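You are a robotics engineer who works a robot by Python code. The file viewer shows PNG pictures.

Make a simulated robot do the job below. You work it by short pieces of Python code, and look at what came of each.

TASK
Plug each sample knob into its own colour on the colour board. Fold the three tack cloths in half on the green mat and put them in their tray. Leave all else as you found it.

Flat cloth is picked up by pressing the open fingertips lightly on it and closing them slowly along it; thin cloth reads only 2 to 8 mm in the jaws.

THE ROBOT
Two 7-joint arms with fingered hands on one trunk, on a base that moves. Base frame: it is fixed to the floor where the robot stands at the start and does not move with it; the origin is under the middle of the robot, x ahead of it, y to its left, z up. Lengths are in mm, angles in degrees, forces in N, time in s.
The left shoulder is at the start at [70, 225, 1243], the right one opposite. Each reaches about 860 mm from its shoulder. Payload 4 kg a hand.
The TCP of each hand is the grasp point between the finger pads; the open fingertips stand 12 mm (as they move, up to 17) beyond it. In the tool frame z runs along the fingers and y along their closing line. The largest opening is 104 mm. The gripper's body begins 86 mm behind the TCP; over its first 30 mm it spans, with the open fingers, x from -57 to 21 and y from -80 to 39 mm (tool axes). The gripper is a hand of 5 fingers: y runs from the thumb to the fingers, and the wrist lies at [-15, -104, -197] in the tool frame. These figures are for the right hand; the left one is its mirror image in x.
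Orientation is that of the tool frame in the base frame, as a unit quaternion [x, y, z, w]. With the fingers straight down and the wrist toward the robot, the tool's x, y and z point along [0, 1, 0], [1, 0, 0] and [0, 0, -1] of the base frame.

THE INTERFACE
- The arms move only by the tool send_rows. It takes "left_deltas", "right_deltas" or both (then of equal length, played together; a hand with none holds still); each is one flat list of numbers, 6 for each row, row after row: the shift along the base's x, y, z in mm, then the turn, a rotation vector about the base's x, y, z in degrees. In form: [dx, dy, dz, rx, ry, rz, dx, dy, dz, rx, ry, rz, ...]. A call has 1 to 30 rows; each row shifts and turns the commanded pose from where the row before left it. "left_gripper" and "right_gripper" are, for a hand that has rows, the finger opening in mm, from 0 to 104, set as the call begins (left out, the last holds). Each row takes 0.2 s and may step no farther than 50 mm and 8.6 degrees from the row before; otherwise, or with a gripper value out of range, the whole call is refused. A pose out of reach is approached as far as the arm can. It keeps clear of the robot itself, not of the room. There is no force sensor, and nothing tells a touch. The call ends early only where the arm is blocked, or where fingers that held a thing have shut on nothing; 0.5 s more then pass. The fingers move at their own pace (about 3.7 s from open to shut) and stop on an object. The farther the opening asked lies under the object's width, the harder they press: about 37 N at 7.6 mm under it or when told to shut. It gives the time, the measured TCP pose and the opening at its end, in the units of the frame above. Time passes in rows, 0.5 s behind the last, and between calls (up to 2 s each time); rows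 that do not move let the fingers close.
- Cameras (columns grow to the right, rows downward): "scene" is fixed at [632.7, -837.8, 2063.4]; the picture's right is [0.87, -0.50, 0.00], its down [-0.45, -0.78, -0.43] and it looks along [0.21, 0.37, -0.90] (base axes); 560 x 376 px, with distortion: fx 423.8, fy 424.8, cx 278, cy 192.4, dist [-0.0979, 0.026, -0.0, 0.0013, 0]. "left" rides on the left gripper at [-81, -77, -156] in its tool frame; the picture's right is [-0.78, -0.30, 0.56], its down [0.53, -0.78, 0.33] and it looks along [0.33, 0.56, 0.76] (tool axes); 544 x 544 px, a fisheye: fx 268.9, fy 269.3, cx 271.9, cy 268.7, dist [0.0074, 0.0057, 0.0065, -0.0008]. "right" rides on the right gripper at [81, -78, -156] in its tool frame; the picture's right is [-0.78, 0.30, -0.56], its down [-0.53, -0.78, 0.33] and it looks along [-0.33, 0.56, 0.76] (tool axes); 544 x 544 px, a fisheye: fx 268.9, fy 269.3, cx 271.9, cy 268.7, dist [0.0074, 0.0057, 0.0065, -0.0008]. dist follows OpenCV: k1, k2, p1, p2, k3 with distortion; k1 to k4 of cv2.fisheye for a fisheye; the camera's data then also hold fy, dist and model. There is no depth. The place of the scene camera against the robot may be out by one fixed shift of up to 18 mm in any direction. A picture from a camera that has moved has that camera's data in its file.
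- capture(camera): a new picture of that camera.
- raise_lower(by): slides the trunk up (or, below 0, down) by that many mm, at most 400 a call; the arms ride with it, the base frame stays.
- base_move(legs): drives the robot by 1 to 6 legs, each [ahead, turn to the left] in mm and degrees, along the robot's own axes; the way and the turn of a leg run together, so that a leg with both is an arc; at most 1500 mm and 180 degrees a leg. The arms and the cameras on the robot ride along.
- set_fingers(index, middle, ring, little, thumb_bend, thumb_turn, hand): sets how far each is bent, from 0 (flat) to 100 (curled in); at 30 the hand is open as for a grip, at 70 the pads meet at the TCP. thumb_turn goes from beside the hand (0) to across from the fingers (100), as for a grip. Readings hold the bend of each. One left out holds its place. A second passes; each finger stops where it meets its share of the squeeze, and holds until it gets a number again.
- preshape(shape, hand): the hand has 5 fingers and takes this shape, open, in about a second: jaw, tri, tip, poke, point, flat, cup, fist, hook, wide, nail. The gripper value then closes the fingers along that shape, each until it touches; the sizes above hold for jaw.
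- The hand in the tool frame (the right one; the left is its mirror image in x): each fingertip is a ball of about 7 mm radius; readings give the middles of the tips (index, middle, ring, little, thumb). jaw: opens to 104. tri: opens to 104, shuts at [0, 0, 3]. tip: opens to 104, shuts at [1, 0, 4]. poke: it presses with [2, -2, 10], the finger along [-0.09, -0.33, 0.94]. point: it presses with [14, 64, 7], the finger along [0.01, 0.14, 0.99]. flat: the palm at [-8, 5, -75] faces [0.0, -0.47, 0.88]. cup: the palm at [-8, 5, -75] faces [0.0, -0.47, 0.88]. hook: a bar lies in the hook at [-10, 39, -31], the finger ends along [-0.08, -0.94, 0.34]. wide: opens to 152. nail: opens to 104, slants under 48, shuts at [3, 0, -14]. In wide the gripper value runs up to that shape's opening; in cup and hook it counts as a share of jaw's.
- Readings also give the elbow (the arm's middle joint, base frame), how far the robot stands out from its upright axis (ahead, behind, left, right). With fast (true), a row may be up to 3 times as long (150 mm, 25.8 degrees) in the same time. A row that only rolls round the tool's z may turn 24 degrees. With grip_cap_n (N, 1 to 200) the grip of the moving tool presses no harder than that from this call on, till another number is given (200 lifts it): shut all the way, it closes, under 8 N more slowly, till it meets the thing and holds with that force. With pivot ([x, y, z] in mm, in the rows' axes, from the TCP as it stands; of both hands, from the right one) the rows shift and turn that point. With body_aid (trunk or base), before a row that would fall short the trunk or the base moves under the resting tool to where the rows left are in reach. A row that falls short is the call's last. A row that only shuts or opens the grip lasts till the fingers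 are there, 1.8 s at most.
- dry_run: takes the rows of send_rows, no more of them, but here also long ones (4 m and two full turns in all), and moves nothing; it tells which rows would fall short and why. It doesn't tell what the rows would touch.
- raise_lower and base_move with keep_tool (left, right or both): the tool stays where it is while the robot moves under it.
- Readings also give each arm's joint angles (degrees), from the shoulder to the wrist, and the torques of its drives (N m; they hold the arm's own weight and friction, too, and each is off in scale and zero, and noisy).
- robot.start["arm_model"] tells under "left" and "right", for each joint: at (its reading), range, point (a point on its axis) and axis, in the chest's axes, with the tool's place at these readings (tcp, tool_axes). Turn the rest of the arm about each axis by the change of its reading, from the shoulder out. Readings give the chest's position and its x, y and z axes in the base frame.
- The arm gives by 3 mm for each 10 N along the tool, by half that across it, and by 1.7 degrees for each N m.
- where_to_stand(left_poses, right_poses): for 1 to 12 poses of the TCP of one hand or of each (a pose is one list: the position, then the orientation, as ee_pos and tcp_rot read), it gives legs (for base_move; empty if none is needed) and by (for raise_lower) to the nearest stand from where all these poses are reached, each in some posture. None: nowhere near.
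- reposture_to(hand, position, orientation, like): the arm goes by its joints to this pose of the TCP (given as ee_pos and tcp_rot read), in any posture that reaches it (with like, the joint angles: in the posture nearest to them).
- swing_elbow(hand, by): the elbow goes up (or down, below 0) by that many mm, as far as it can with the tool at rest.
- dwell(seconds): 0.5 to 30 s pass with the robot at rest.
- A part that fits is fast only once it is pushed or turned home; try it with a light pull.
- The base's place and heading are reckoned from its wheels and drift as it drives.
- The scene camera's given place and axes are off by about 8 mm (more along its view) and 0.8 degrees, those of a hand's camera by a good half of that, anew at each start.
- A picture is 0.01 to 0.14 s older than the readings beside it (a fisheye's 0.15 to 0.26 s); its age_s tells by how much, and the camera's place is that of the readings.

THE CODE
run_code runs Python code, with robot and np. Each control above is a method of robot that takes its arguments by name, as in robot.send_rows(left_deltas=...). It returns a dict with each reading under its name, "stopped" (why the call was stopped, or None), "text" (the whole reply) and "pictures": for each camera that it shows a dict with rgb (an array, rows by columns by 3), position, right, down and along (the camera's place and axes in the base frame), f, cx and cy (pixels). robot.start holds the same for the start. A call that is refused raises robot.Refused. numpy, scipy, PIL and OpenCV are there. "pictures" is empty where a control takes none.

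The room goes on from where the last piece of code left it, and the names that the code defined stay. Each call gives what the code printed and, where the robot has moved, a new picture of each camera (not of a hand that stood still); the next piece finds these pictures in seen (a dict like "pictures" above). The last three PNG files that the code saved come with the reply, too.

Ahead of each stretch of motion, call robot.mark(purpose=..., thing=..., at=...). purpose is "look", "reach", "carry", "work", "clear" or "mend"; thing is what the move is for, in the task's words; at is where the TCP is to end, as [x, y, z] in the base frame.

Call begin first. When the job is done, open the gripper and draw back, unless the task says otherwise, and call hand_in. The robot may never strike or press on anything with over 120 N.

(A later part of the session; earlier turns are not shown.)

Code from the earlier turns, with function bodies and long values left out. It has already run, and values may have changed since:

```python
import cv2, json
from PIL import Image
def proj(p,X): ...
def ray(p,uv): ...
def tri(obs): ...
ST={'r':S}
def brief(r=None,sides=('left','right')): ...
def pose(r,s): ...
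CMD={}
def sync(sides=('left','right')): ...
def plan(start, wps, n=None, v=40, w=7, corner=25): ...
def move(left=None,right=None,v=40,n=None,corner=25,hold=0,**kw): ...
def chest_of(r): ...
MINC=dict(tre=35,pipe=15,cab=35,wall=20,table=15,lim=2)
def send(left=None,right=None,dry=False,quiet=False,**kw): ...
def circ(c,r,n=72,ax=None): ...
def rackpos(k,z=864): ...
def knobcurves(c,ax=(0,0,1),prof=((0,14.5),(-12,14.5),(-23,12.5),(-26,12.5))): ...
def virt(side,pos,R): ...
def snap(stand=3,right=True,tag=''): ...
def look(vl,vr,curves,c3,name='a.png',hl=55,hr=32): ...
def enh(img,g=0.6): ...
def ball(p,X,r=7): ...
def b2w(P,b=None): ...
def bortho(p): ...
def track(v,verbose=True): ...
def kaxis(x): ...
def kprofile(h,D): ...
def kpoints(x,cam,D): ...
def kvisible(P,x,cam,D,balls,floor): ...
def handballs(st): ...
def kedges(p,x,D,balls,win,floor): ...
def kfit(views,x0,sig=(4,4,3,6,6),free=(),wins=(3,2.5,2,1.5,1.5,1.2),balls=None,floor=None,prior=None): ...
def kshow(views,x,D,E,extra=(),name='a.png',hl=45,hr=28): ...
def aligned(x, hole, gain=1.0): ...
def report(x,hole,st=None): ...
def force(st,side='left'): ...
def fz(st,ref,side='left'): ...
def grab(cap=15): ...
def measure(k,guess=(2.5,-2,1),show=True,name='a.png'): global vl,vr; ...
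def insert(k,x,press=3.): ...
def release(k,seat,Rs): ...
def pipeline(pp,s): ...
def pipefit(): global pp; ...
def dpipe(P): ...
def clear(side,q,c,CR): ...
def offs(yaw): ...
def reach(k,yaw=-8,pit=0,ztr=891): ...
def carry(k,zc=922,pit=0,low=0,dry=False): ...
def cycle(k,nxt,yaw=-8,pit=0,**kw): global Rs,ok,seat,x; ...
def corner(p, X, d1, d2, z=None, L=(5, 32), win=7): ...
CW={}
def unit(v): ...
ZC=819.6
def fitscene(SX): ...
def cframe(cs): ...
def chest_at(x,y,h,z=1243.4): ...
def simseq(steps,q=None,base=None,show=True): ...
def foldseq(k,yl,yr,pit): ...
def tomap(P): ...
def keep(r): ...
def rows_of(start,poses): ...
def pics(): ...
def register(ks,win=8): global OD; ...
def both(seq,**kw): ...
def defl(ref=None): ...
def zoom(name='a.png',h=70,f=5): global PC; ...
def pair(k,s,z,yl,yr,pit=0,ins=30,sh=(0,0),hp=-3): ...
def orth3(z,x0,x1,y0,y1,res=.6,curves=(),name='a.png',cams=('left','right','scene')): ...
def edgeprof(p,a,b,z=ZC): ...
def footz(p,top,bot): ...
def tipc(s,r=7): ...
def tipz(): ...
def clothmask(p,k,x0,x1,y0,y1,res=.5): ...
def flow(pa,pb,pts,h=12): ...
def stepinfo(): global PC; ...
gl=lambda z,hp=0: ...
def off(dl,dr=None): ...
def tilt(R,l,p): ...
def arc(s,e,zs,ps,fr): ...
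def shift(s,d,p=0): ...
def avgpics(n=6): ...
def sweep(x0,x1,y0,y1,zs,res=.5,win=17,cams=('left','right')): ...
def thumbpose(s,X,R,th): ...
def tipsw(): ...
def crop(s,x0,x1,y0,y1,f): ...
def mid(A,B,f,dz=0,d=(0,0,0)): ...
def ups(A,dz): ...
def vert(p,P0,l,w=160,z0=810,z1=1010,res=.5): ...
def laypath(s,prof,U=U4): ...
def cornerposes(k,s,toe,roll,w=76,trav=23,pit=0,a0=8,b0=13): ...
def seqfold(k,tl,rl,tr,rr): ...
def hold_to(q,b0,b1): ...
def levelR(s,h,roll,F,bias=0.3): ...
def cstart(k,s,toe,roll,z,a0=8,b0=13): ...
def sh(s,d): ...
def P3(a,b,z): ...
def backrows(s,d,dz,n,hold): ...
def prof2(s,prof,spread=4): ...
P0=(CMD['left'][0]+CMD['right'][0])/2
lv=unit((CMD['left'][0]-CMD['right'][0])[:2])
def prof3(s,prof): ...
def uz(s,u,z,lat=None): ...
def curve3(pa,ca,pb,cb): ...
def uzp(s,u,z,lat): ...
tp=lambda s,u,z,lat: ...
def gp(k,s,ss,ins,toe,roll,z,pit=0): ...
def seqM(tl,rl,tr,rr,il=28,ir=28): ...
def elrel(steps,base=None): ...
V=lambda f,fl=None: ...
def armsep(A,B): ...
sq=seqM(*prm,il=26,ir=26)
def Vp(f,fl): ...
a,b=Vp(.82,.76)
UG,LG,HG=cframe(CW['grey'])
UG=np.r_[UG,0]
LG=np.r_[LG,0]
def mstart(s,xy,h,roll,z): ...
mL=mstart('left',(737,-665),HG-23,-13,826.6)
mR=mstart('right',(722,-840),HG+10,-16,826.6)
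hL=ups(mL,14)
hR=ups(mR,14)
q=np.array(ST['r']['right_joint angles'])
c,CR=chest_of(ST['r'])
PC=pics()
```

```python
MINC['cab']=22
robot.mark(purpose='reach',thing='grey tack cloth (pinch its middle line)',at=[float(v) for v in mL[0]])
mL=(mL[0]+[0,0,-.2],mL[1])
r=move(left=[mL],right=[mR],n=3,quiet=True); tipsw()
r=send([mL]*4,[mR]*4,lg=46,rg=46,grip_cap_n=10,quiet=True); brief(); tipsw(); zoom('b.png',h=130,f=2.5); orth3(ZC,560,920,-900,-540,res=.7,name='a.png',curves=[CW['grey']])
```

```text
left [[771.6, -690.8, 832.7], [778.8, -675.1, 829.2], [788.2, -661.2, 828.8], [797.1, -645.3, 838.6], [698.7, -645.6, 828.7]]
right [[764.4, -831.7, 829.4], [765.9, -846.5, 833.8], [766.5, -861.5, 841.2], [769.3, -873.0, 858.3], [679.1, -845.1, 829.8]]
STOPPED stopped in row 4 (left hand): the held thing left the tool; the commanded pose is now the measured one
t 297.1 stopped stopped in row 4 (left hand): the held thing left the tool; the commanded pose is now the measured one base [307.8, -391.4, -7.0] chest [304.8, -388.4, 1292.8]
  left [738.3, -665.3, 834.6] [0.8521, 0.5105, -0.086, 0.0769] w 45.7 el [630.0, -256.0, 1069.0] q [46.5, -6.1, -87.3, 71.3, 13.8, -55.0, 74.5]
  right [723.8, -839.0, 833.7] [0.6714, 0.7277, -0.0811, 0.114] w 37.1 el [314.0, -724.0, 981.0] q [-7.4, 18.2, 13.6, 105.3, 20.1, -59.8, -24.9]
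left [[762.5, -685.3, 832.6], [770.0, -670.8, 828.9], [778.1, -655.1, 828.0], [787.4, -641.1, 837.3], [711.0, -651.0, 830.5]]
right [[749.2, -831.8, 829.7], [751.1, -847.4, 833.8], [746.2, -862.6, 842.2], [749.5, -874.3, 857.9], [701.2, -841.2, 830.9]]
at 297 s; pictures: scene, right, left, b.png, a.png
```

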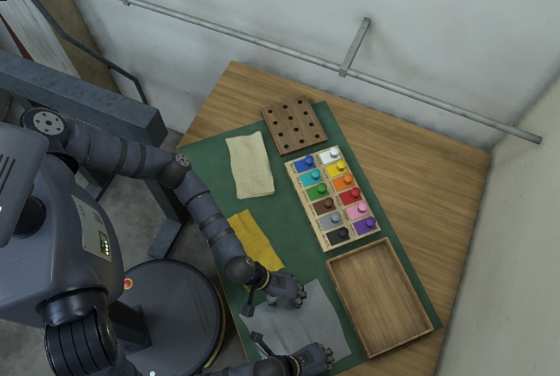

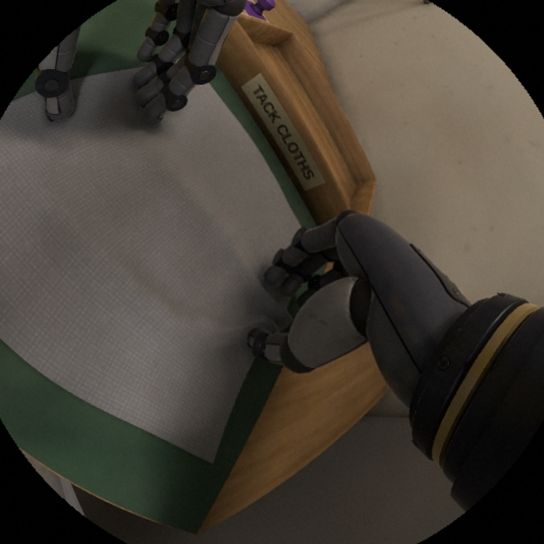

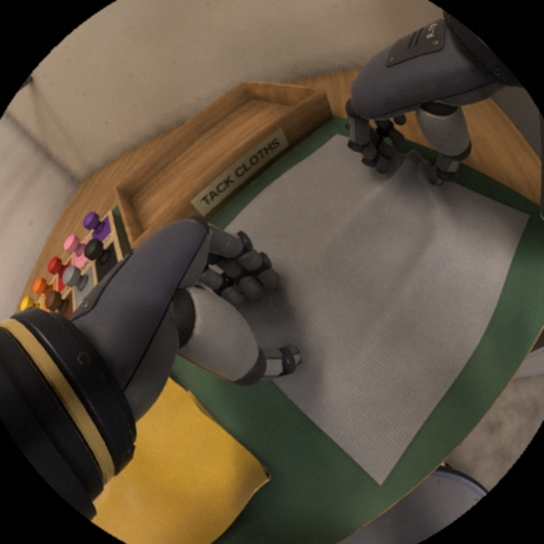

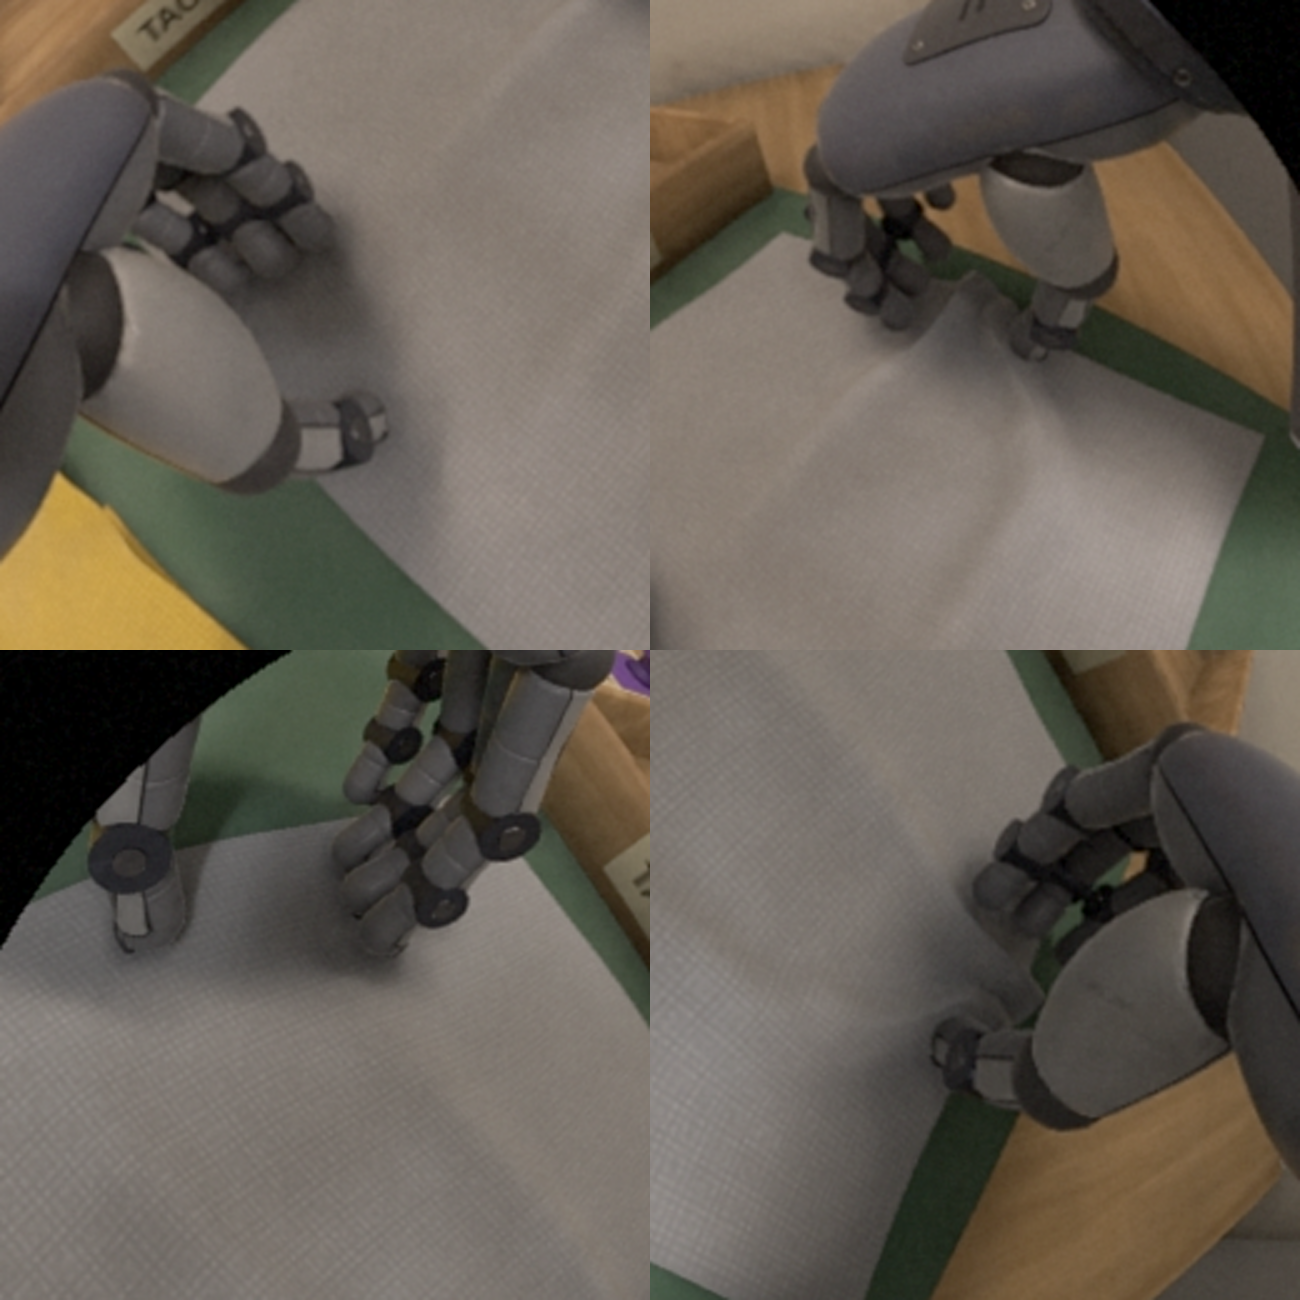

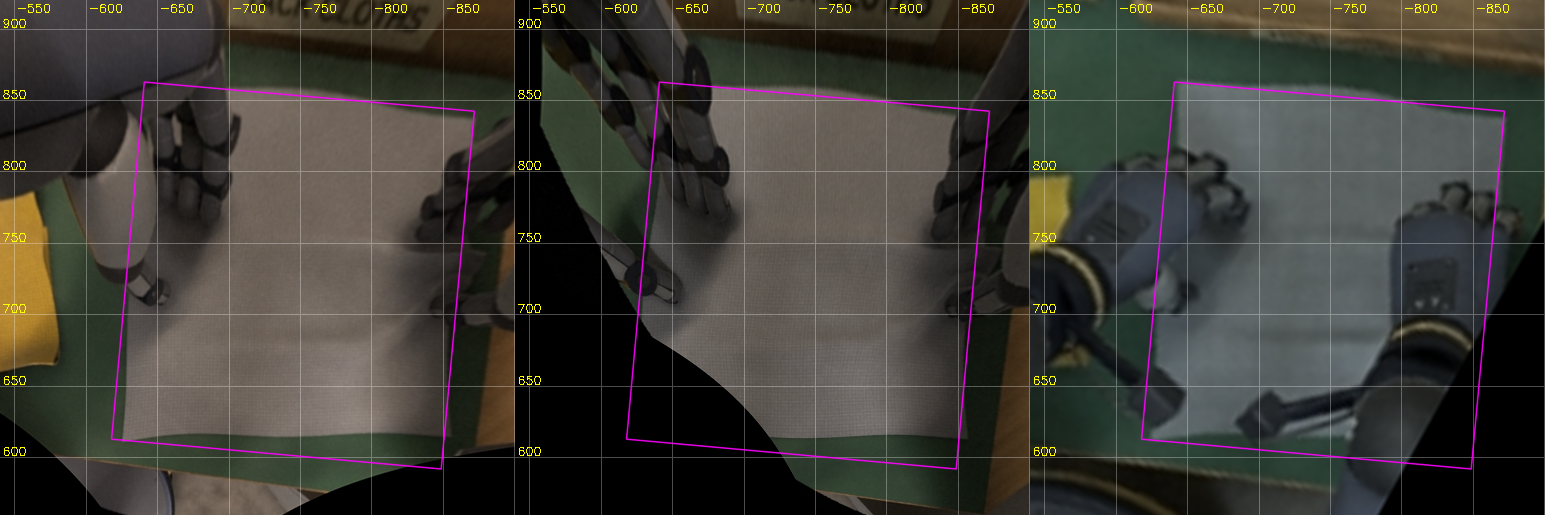

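```python
sync(); print(CMD['left'][0],CMD['right'][0])
hd=np.r_[unit(mR[1][:2,1]),0]
Rp=[(mR[0]+[1,0,1.0]-hd*9*min(1,(i+1)/6),mR[1]) for i in range(8)]
Lp=[ups(mL,min(12,6+3*i)) for i in range(8)]
robot.mark(purpose='reach',thing='grey tack cloth (pinch its middle line)',at=[float(v) for v in Rp[-1][0]])
r=send(Lp,Rp,lg=74,rg=0,grip_cap_n=10,quiet=True); brief(); tipsw(); zoom('b.png',h=130,f=2.5)
```

```text
[ 738.3 -665.3  834.6] [ 723.8 -839.   833.7]
t 299.2 stopped None base [307.8, -391.4, -7.0] chest [304.7, -388.1, 1293.0]
  left [736.9, -664.8, 842.7] [0.8518, 0.5113, -0.088, 0.0729] w 75.2 el [632.0, -255.0, 1072.0] q [47.0, -5.9, -86.8, 72.6, 15.0, -56.4, 73.9]
  right [715.7, -840.7, 833.8] [0.6704, 0.7287, -0.0831, 0.113] w 11.5 el [307.0, -726.0, 982.0] q [-8.7, 18.5, 14.2, 106.2, 20.7, -59.7, -25.0]
left [[773.0, -691.0, 841.7], [780.5, -676.9, 837.5], [789.1, -660.6, 837.6], [794.6, -645.4, 846.2], [697.0, -644.5, 838.4]]
right [[728.4, -834.9, 829.3], [729.0, -850.2, 834.1], [728.1, -865.7, 840.3], [730.5, -876.3, 857.2], [712.0, -840.9, 833.3]]
at 299 s; pictures: scene, right, left, b.png
```

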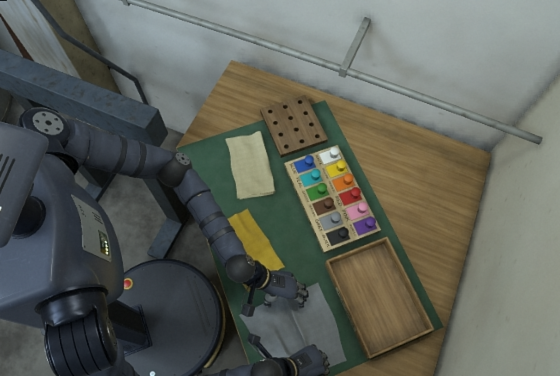

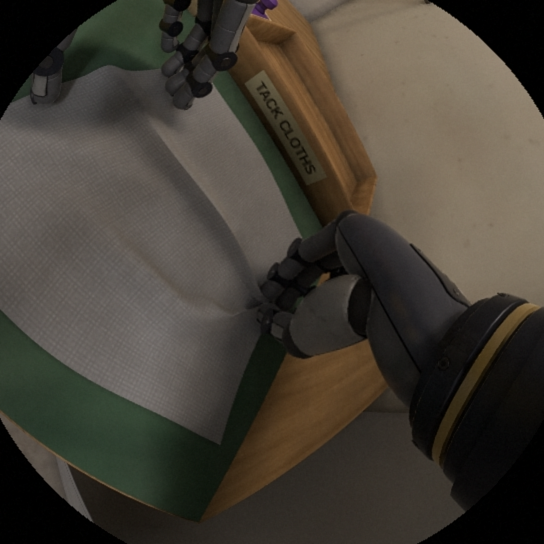

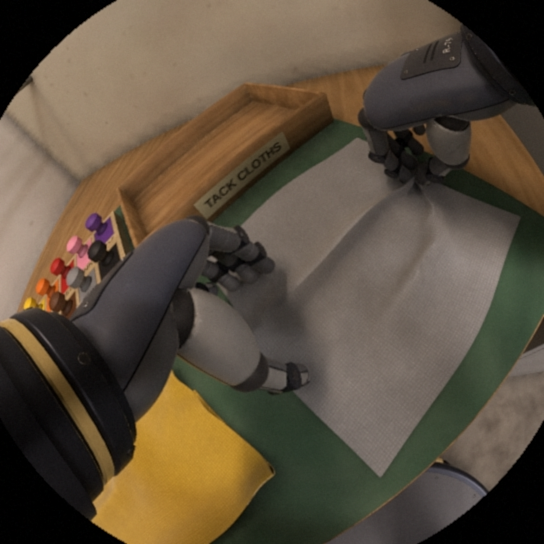

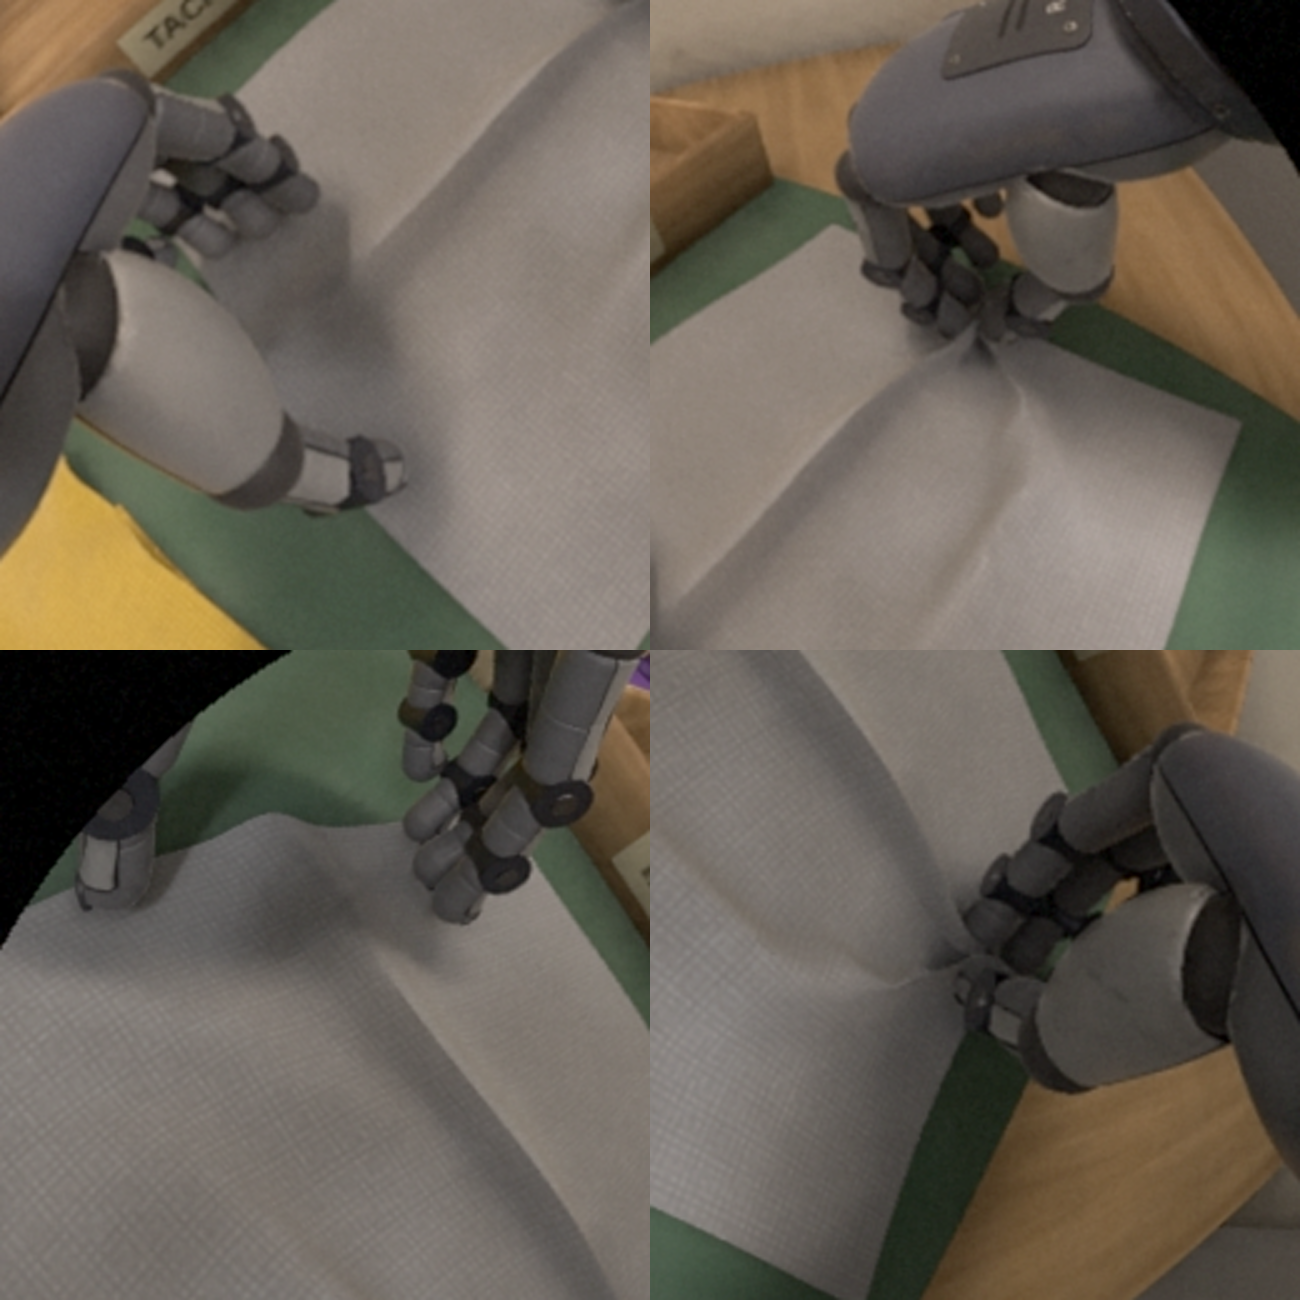

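```python
PC=avgpics(4); orth3(ZC,580,900,-900,-580,res=.6,name='a.png',curves=[CW['grey']])
# ridge crest on the left edge, seen by the right camera
uv=proj(PC['right'],pose(ST['r'],'left')[0]-[0,0,5])[0].round().astype(int); x0=int(np.clip(uv[0]-130,0,284)); y0=int(np.clip(uv[1]-130,0,284))
d=ray(PC['right'],(x0+272/2.5,y0+(812-650)/2.5))[0]; o=PC['right']['position']
for y in(-638,-642,-646): print((o+d*(y-o[1])/d[1]).round(1))
```

```text
[ 755.6 -638.   826.9]
[ 749.7 -642.   832.7]
[ 743.7 -646.   838.4]
at 299 s; pictures: a.png
```

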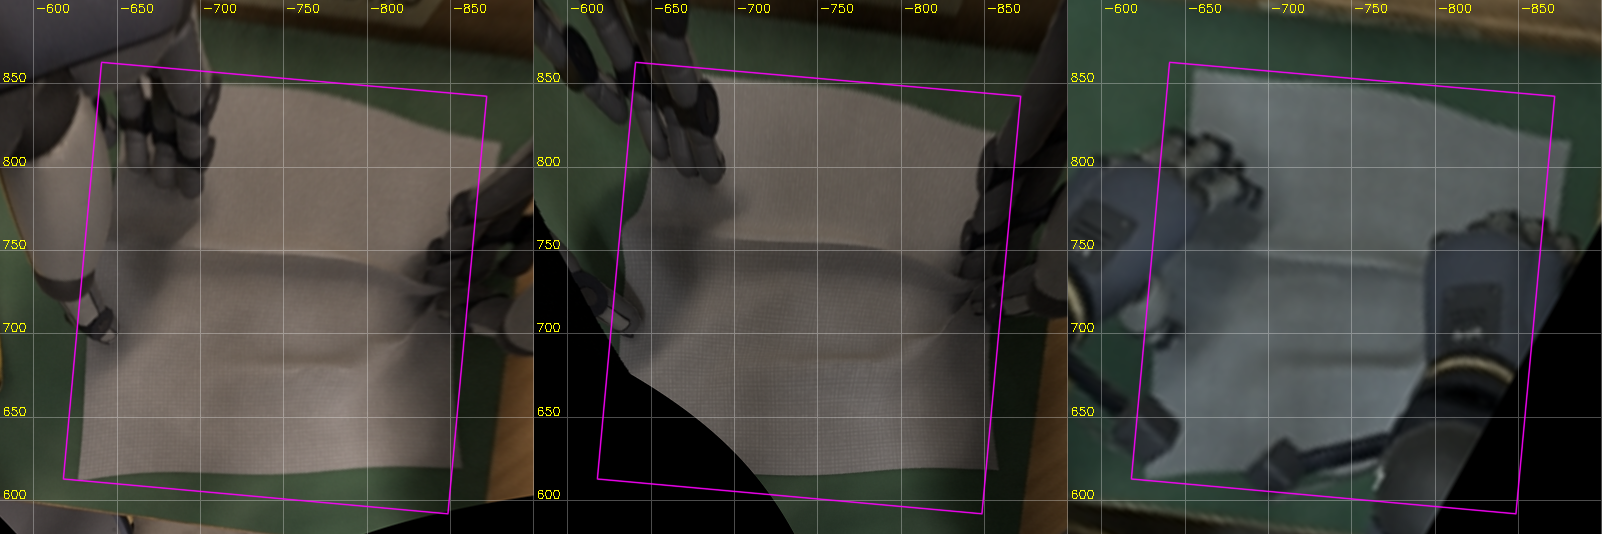

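```python
mL=mstart('left',(734,-670),HG-23,-13,826.9)
robot.mark(purpose='reach',thing='grey tack cloth (pinch its middle line)',at=[float(v) for v in mL[0]])
r=send(plan(CMD['left'],[mL],3),None,quiet=True); tipsw()
r=send([mL]*4,None,lg=46,grip_cap_n=10,quiet=True); brief(); tipsw(); zoom('b.png',h=130,f=2.5)
```

```text
left pitch 2.9 [ 734.  -670.   831.8]
left [[770.9, -696.1, 833.5], [778.4, -682.0, 829.2], [786.9, -665.7, 829.3], [792.3, -650.4, 837.8], [694.5, -648.4, 829.1]]
right [[727.2, -834.0, 829.6], [726.8, -851.0, 834.6], [725.2, -865.8, 842.1], [728.6, -877.0, 858.3], [712.0, -839.3, 833.7]]
STOPPED stopped in row 4 (left hand): the held thing left the tool; the commanded pose is now the measured one
t 302.6 stopped stopped in row 4 (left hand): the held thing left the tool; the commanded pose is now the measured one base [307.8, -391.4, -7.0] chest [304.9, -388.8, 1292.8]
  left [735.3, -671.0, 834.4] [0.8521, 0.5105, -0.083, 0.0809] w 46.4 el [626.0, -260.0, 1067.0] q [45.8, -7.0, -87.1, 70.7, 12.4, -55.1, 74.9]
  right [715.6, -840.7, 834.0] [0.671, 0.7283, -0.082, 0.1119] w 10.4 el [307.0, -725.0, 982.0] q [-8.7, 18.5, 14.2, 106.3, 20.7, -59.8, -24.9]
left [[757.9, -690.9, 833.0], [766.7, -676.3, 830.8], [775.9, -662.1, 829.6], [783.8, -646.1, 838.4], [708.0, -658.0, 829.9]]
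right [[727.3, -834.0, 829.8], [726.9, -851.0, 834.7], [725.3, -865.8, 842.1], [728.7, -877.1, 858.3], [711.1, -840.1, 833.7]]
at 303 s; pictures: scene, left, b.png
```

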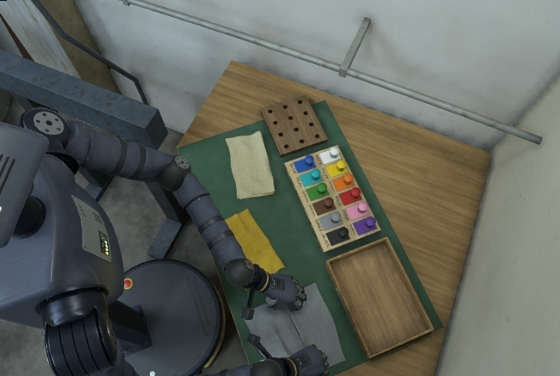

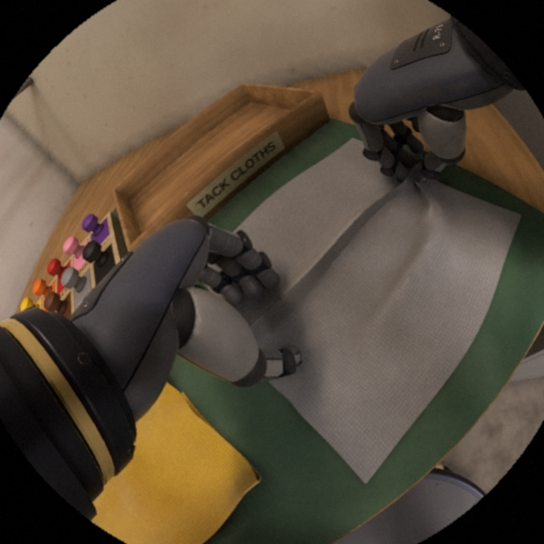

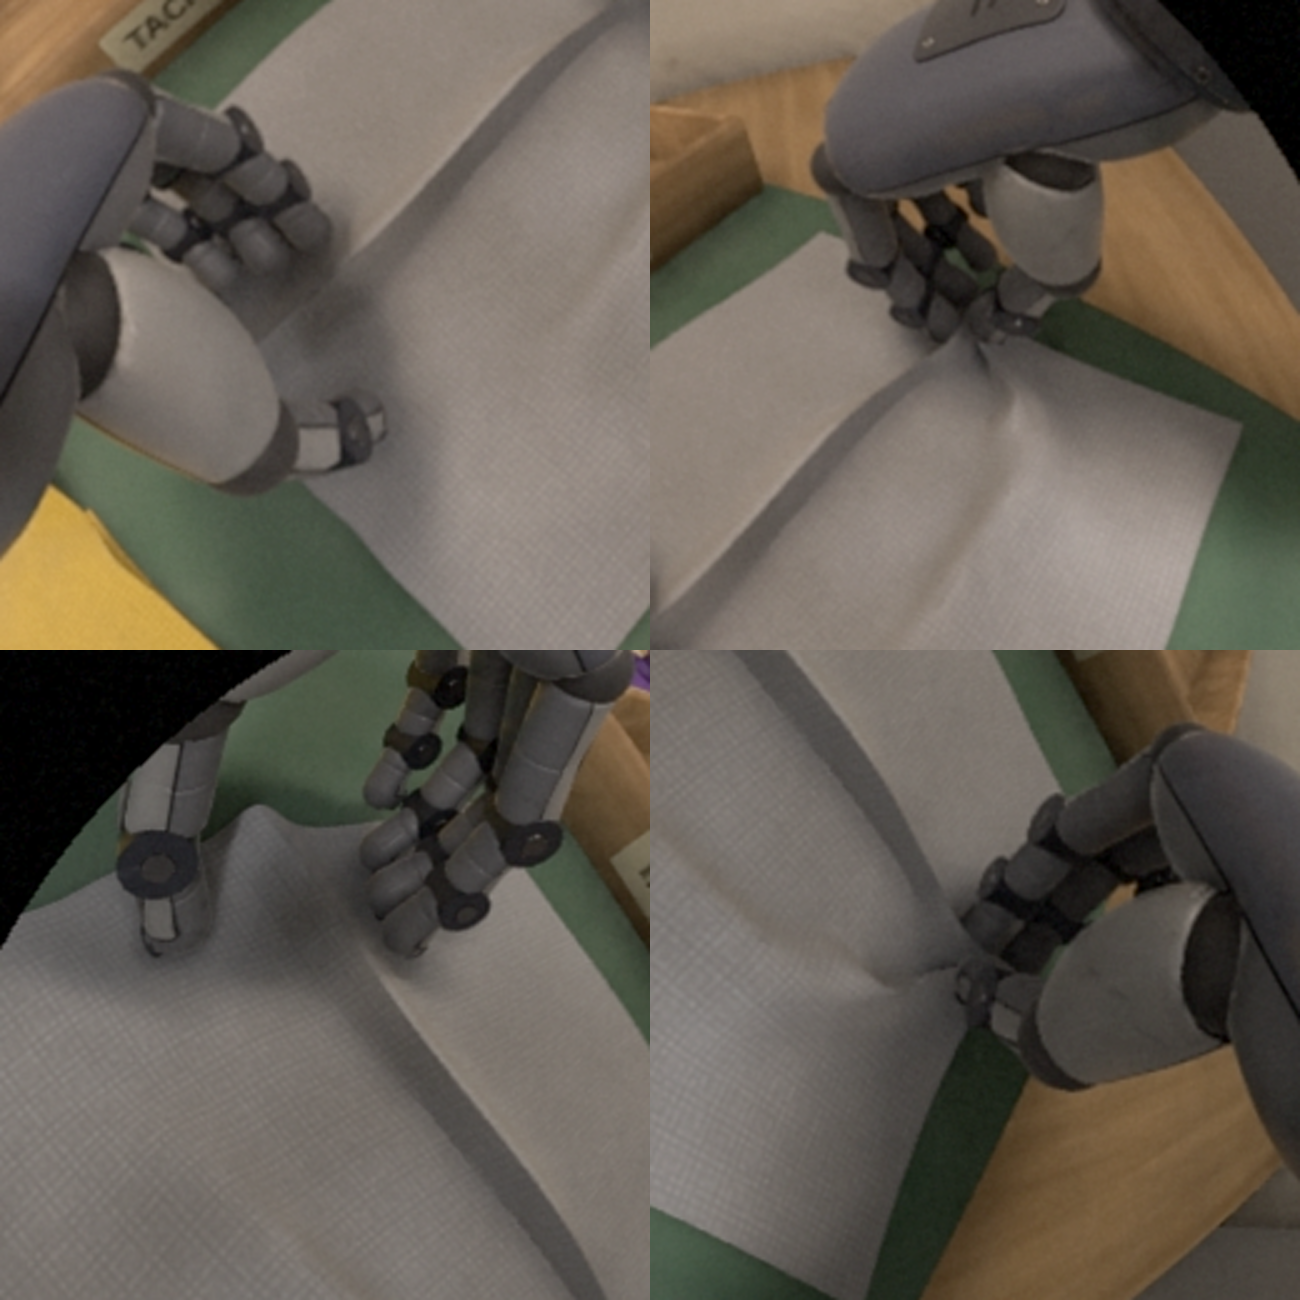

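```python
sync(['left']); a=(mL[0]+[1,0,0.8],mL[1])
r=send([a]*9,None,lg=0,grip_cap_n=10,quiet=True); brief(); tipsw()
gL=a; gR=CMD['right']; print(gR[0])
zs_=(1.5,3,4,9,18,26,30,30)
robot.mark(purpose='work',thing='grey tack cloth (fold in half)',at=[float(v) for v in gL[0]+UG*105+[0,0,11]])
r=send([ups(gL,z) for z in zs_],[ups(gR,z) for z in zs_],quiet=True); brief(); tipsw(); zoom('b.png',h=130,f=2.5); orth3(ZC,580,900,-900,-580,res=.6,name='a.png',curves=[CW['grey']])
```

```text
t 305.1 stopped None base [307.8, -391.4, -7.0] chest [304.4, -388.4, 1292.9]
  left [734.5, -670.9, 834.4] [0.8524, 0.5097, -0.0831, 0.082] w 0.0 el [625.0, -260.0, 1066.0] q [45.7, -6.9, -87.1, 70.8, 12.0, -54.9, 75.0]
  right [715.4, -840.4, 834.4] [0.6704, 0.7287, -0.0821, 0.113] w 5.4 el [307.0, -725.0, 982.0] q [-8.7, 18.5, 14.2, 106.3, 20.6, -59.8, -24.9]
left [[734.3, -679.1, 832.2], [748.0, -667.1, 828.4], [766.5, -658.1, 829.3], [757.3, -632.7, 835.8], [726.4, -668.2, 830.0]]
right [[725.9, -834.8, 828.7], [724.9, -851.4, 834.7], [722.4, -866.0, 842.2], [725.0, -877.6, 858.2], [710.9, -840.2, 832.5]]
[ 714.  -840.8  831.7]
t 307.3 stopped None base [307.8, -391.4, -7.0] chest [304.7, -388.8, 1292.9]
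  left [734.1, -670.4, 861.5] [0.8521, 0.5104, -0.084, 0.0799] w 0.0 el [633.0, -256.0, 1073.0] q [47.2, -6.1, -85.5, 75.3, 13.9, -59.3, 73.8]
  right [715.2, -841.2, 863.5] [0.6704, 0.7287, -0.0831, 0.113] w 1.1 el [310.0, -734.0, 985.0] q [-8.1, 19.9, 15.0, 110.6, 21.3, -64.9, -23.4]
left [[733.0, -677.5, 858.6], [747.6, -666.6, 855.5], [762.2, -653.9, 855.0], [756.9, -632.2, 863.0], [732.0, -666.7, 858.3]]
right [[724.0, -836.0, 858.4], [724.5, -852.3, 862.7], [720.0, -866.7, 871.3], [722.9, -878.3, 887.0], [709.6, -841.5, 860.8]]
at 307 s; pictures: scene, right, left, b.png, a.png
```

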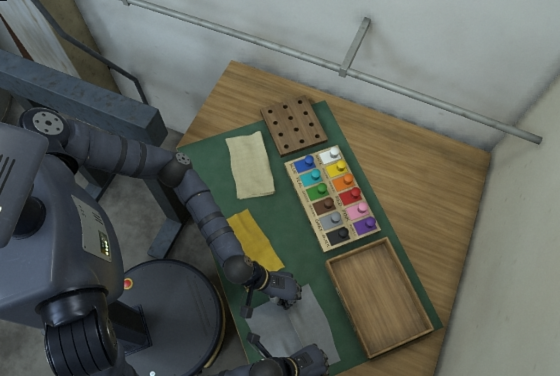

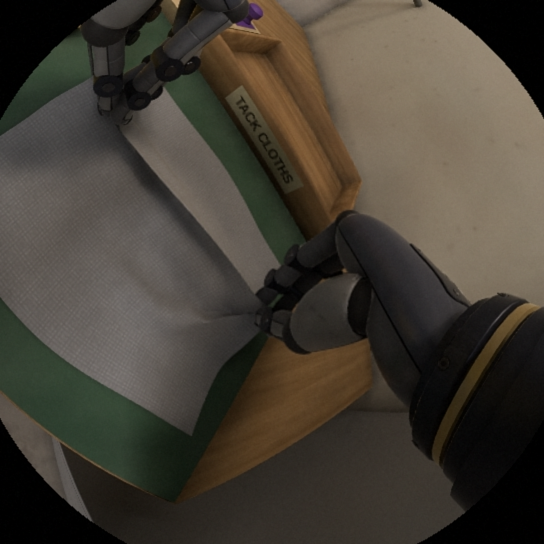

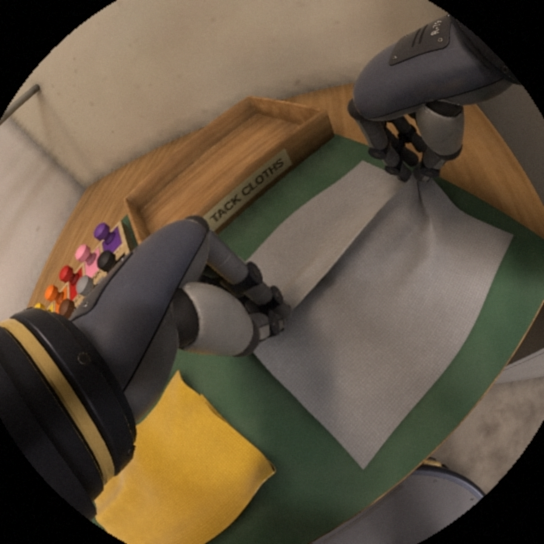

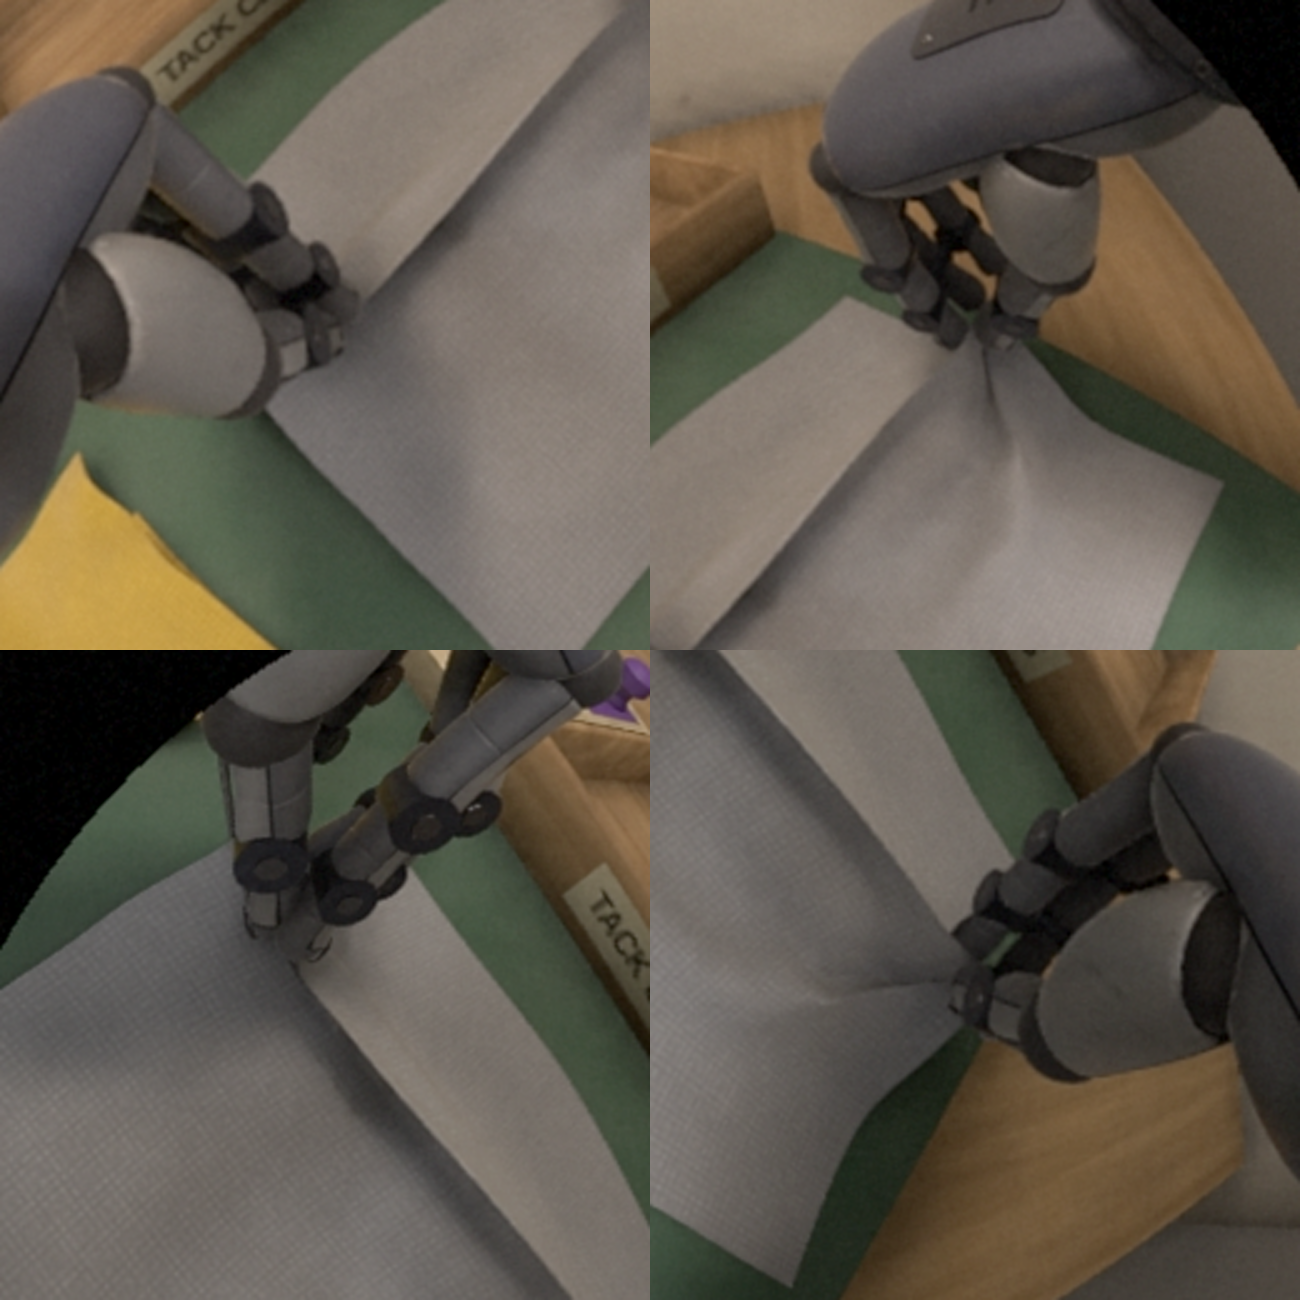

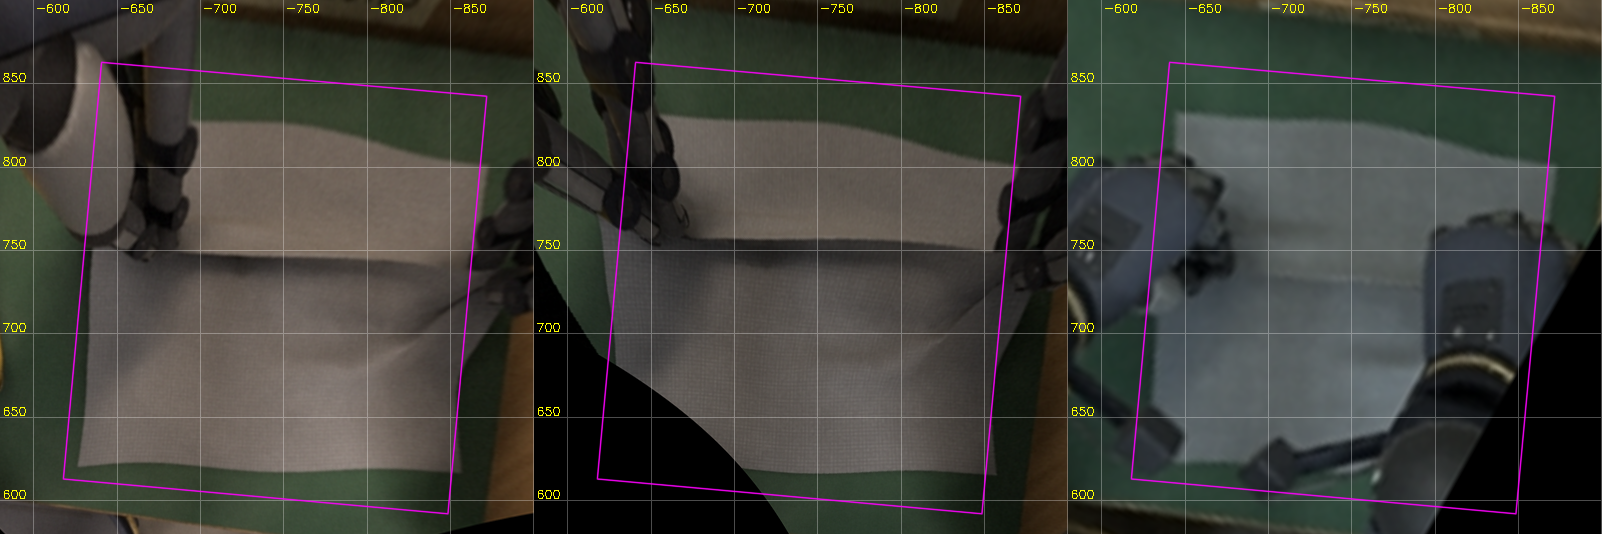

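```python
g0={s:CMD[s] for s in('left','right')}
def prof4(s,prof,lat=0): P,R=g0[s]; return [(np.r_[(P+UG*d+LG*lat)[:2],z],R) for d,z in prof]
pr=[(-6,920),(-22,972)]
r=move(left=prof4('left',pr,8),right=prof4('right',pr,6),v=18,hold=3); brief(); PC=pics()
q=np.array(ST['r']['right_joint angles']); c,CR=chest_of(ST['r']); print(clear('right',q,c,CR)['cab'])
P0=(CMD['left'][0]+CMD['right'][0])/2; lv=unit((CMD['left'][0]-CMD['right'][0])[:2])
Image.fromarray(np.hstack([vert(PC[s],P0,lv,z0=790,z1=1000) for s in('left','right')])).save('b.png')
```

```text
left tre 177 pipe 322 cab 205 wall 380 table 76 lim 17 | el [ 660.3 -249.5 1102.7] sw 56
right tre 651 pipe 651 cab 21 wall 257 table 81 lim 17 | el [ 321.5 -763.3  995.9] sw 28
arms 19
Traceback (most recent call last):
  File "code152", line 4, in <module>
    r=move(left=prof4('left',pr,8),right=prof4('right',pr,6),v=18,hold=3); brief(); PC=pics()
  File "code20", line 43, in move
    return send(pl_,pr_,**kw)
  File "code24", line 23, in send
    if bad: raise RuntimeError(f'clearance {bad}')
            ^^^^^^^^^^^^^^^^^^^^^^^^^^^^^^^^^^^^^^
RuntimeError: clearance [('right', 'cab', 21)]
at 307 s; pictures: none, as the robot has not moved
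```

```python
pr=[(-4,920),(-20,972)]
r=move(left=prof4('left',pr,21),right=prof4('right',pr,19),v=18,hold=3); brief(); PC=pics()
q=np.array(ST['r']['right_joint angles']); c,CR=chest_of(ST['r']); print(clear('right',q,c,CR)['cab'])
P0=(CMD['left'][0]+CMD['right'][0])/2; lv=unit((CMD['left'][0]-CMD['right'][0])[:2])
Image.fromarray(np.hstack([vert(PC[s],P0,lv,z0=790,z1=1000) for s in('left','right')])).save('b.png')
```

```text
left tre 168 pipe 312 cab 211 wall 381 table 75 lim 18 | el [ 663.1 -236.9 1102. ] sw 56
right tre 646 pipe 641 cab 29 wall 258 table 81 lim 16 | el [ 326.4 -756.   992.1] sw 26
arms 19
t 310.0 stopped None base [307.8, -391.4, -7.0] chest [304.7, -388.7, 1293.1]
  left [715.8, -647.4, 970.3] [0.8513, 0.5116, -0.086, 0.078] w 0.0 el [673.0, -236.0, 1117.0] q [57.2, -1.6, -83.5, 94.8, 23.4, -75.1, 77.0]
  right [697.5, -820.3, 973.6] [0.6704, 0.7287, -0.0831, 0.113] w 1.1 el [328.0, -757.0, 993.0] q [-4.3, 23.7, 17.7, 127.6, 24.1, -85.6, -17.1]
32.209198491340665
at 311 s; pictures: scene, right, left, b.png
```

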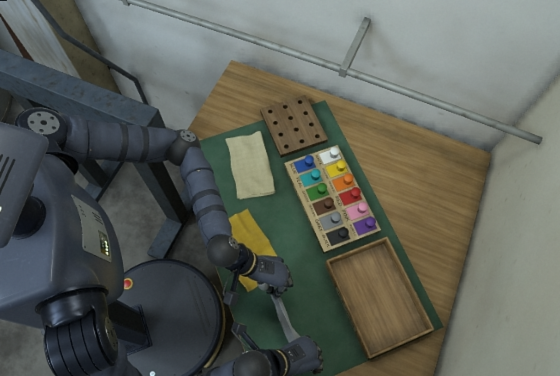

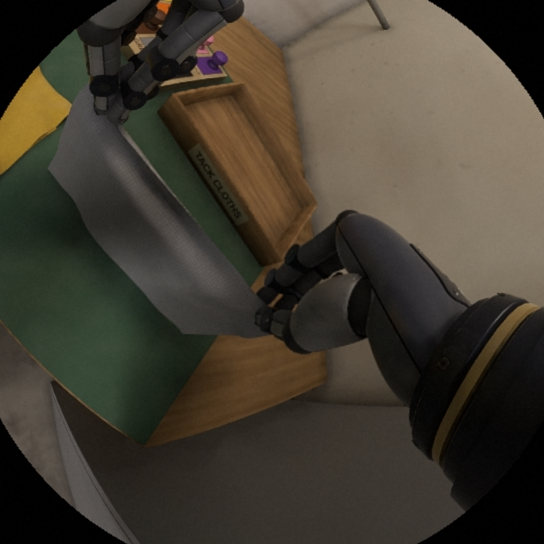

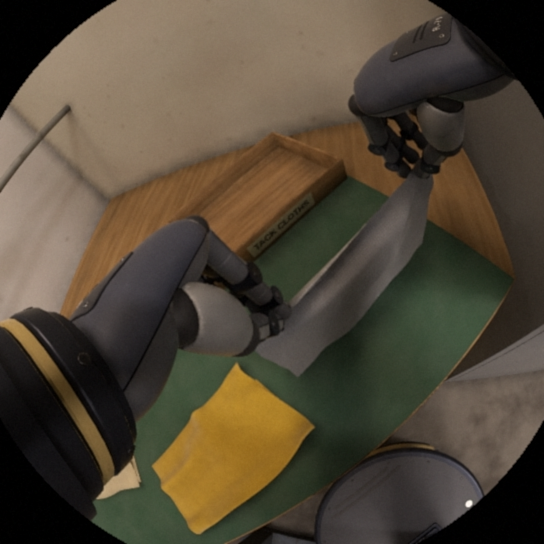

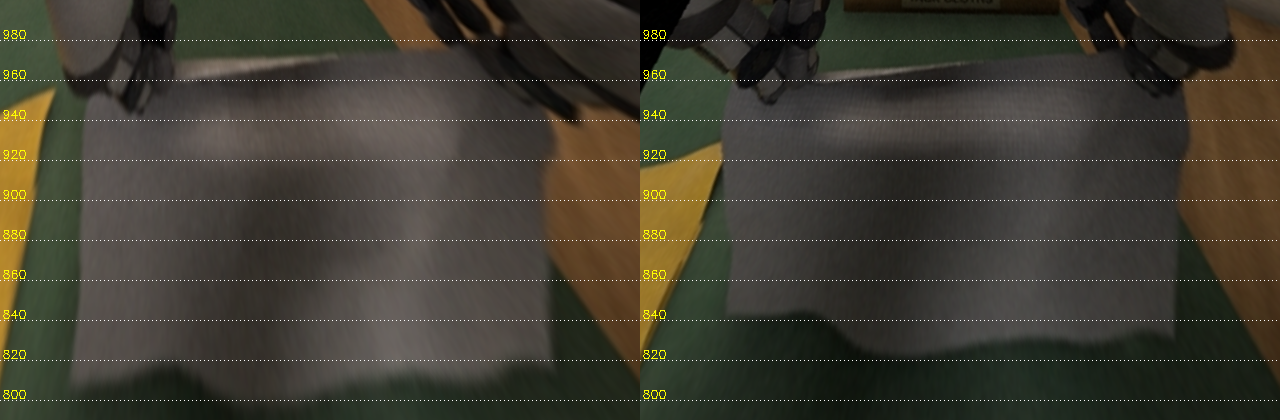

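```python
for a_,b_ in [((299,376),(48,168)),((422,243),(184,333))]: print(tri([(PC['left'],a_),(PC['right'],b_)]))
pl_=[(0,962),(22,951),(52,917),(84,873),(99,846)]; pr_=[(d,z+(3 if z>860 else 0)) for d,z in pl_]
r=move(left=prof4('left',pl_,21),right=prof4('right',pr_,19),v=17,corner=12,hold=2); brief(); zoom('b.png',h=130,f=2.5); orth3(ZC+3,620,940,-900,-560,res=.62,name='a.png')
```

```text
(array([ 714.4, -615.4,  840.9]), [array([0., 0.]), array([ 0., -0.])])
(array([ 695.3, -841.7,  828.6]), [array([-0.2, -0.5]), array([-0.6,  0.2])])
left tre 187 pipe 300 cab 221 wall 327 table 51 lim 15 | el [ 654.4 -271.8 1105.2] sw 64
right tre 641 pipe 594 cab 32 wall 202 table 58 lim 18 | el [ 402.6 -734.4  987.8] sw 21
arms 18
t 315.6 stopped None base [307.8, -391.4, -7.0] chest [304.7, -388.6, 1293.2]
  left [834.3, -658.0, 845.0] [0.8513, 0.5116, -0.086, 0.078] w 0.0 el [659.0, -271.0, 1112.0] q [55.8, -8.2, -88.1, 54.7, 29.3, -42.7, 64.9]
  right [815.7, -831.1, 848.2] [0.6704, 0.7287, -0.0831, 0.113] w 0.0 el [404.0, -733.0, 988.0] q [9.2, 18.3, 5.6, 92.2, 15.4, -61.6, -21.5]
at 316 s; pictures: scene, right, left, b.png, a.png
```

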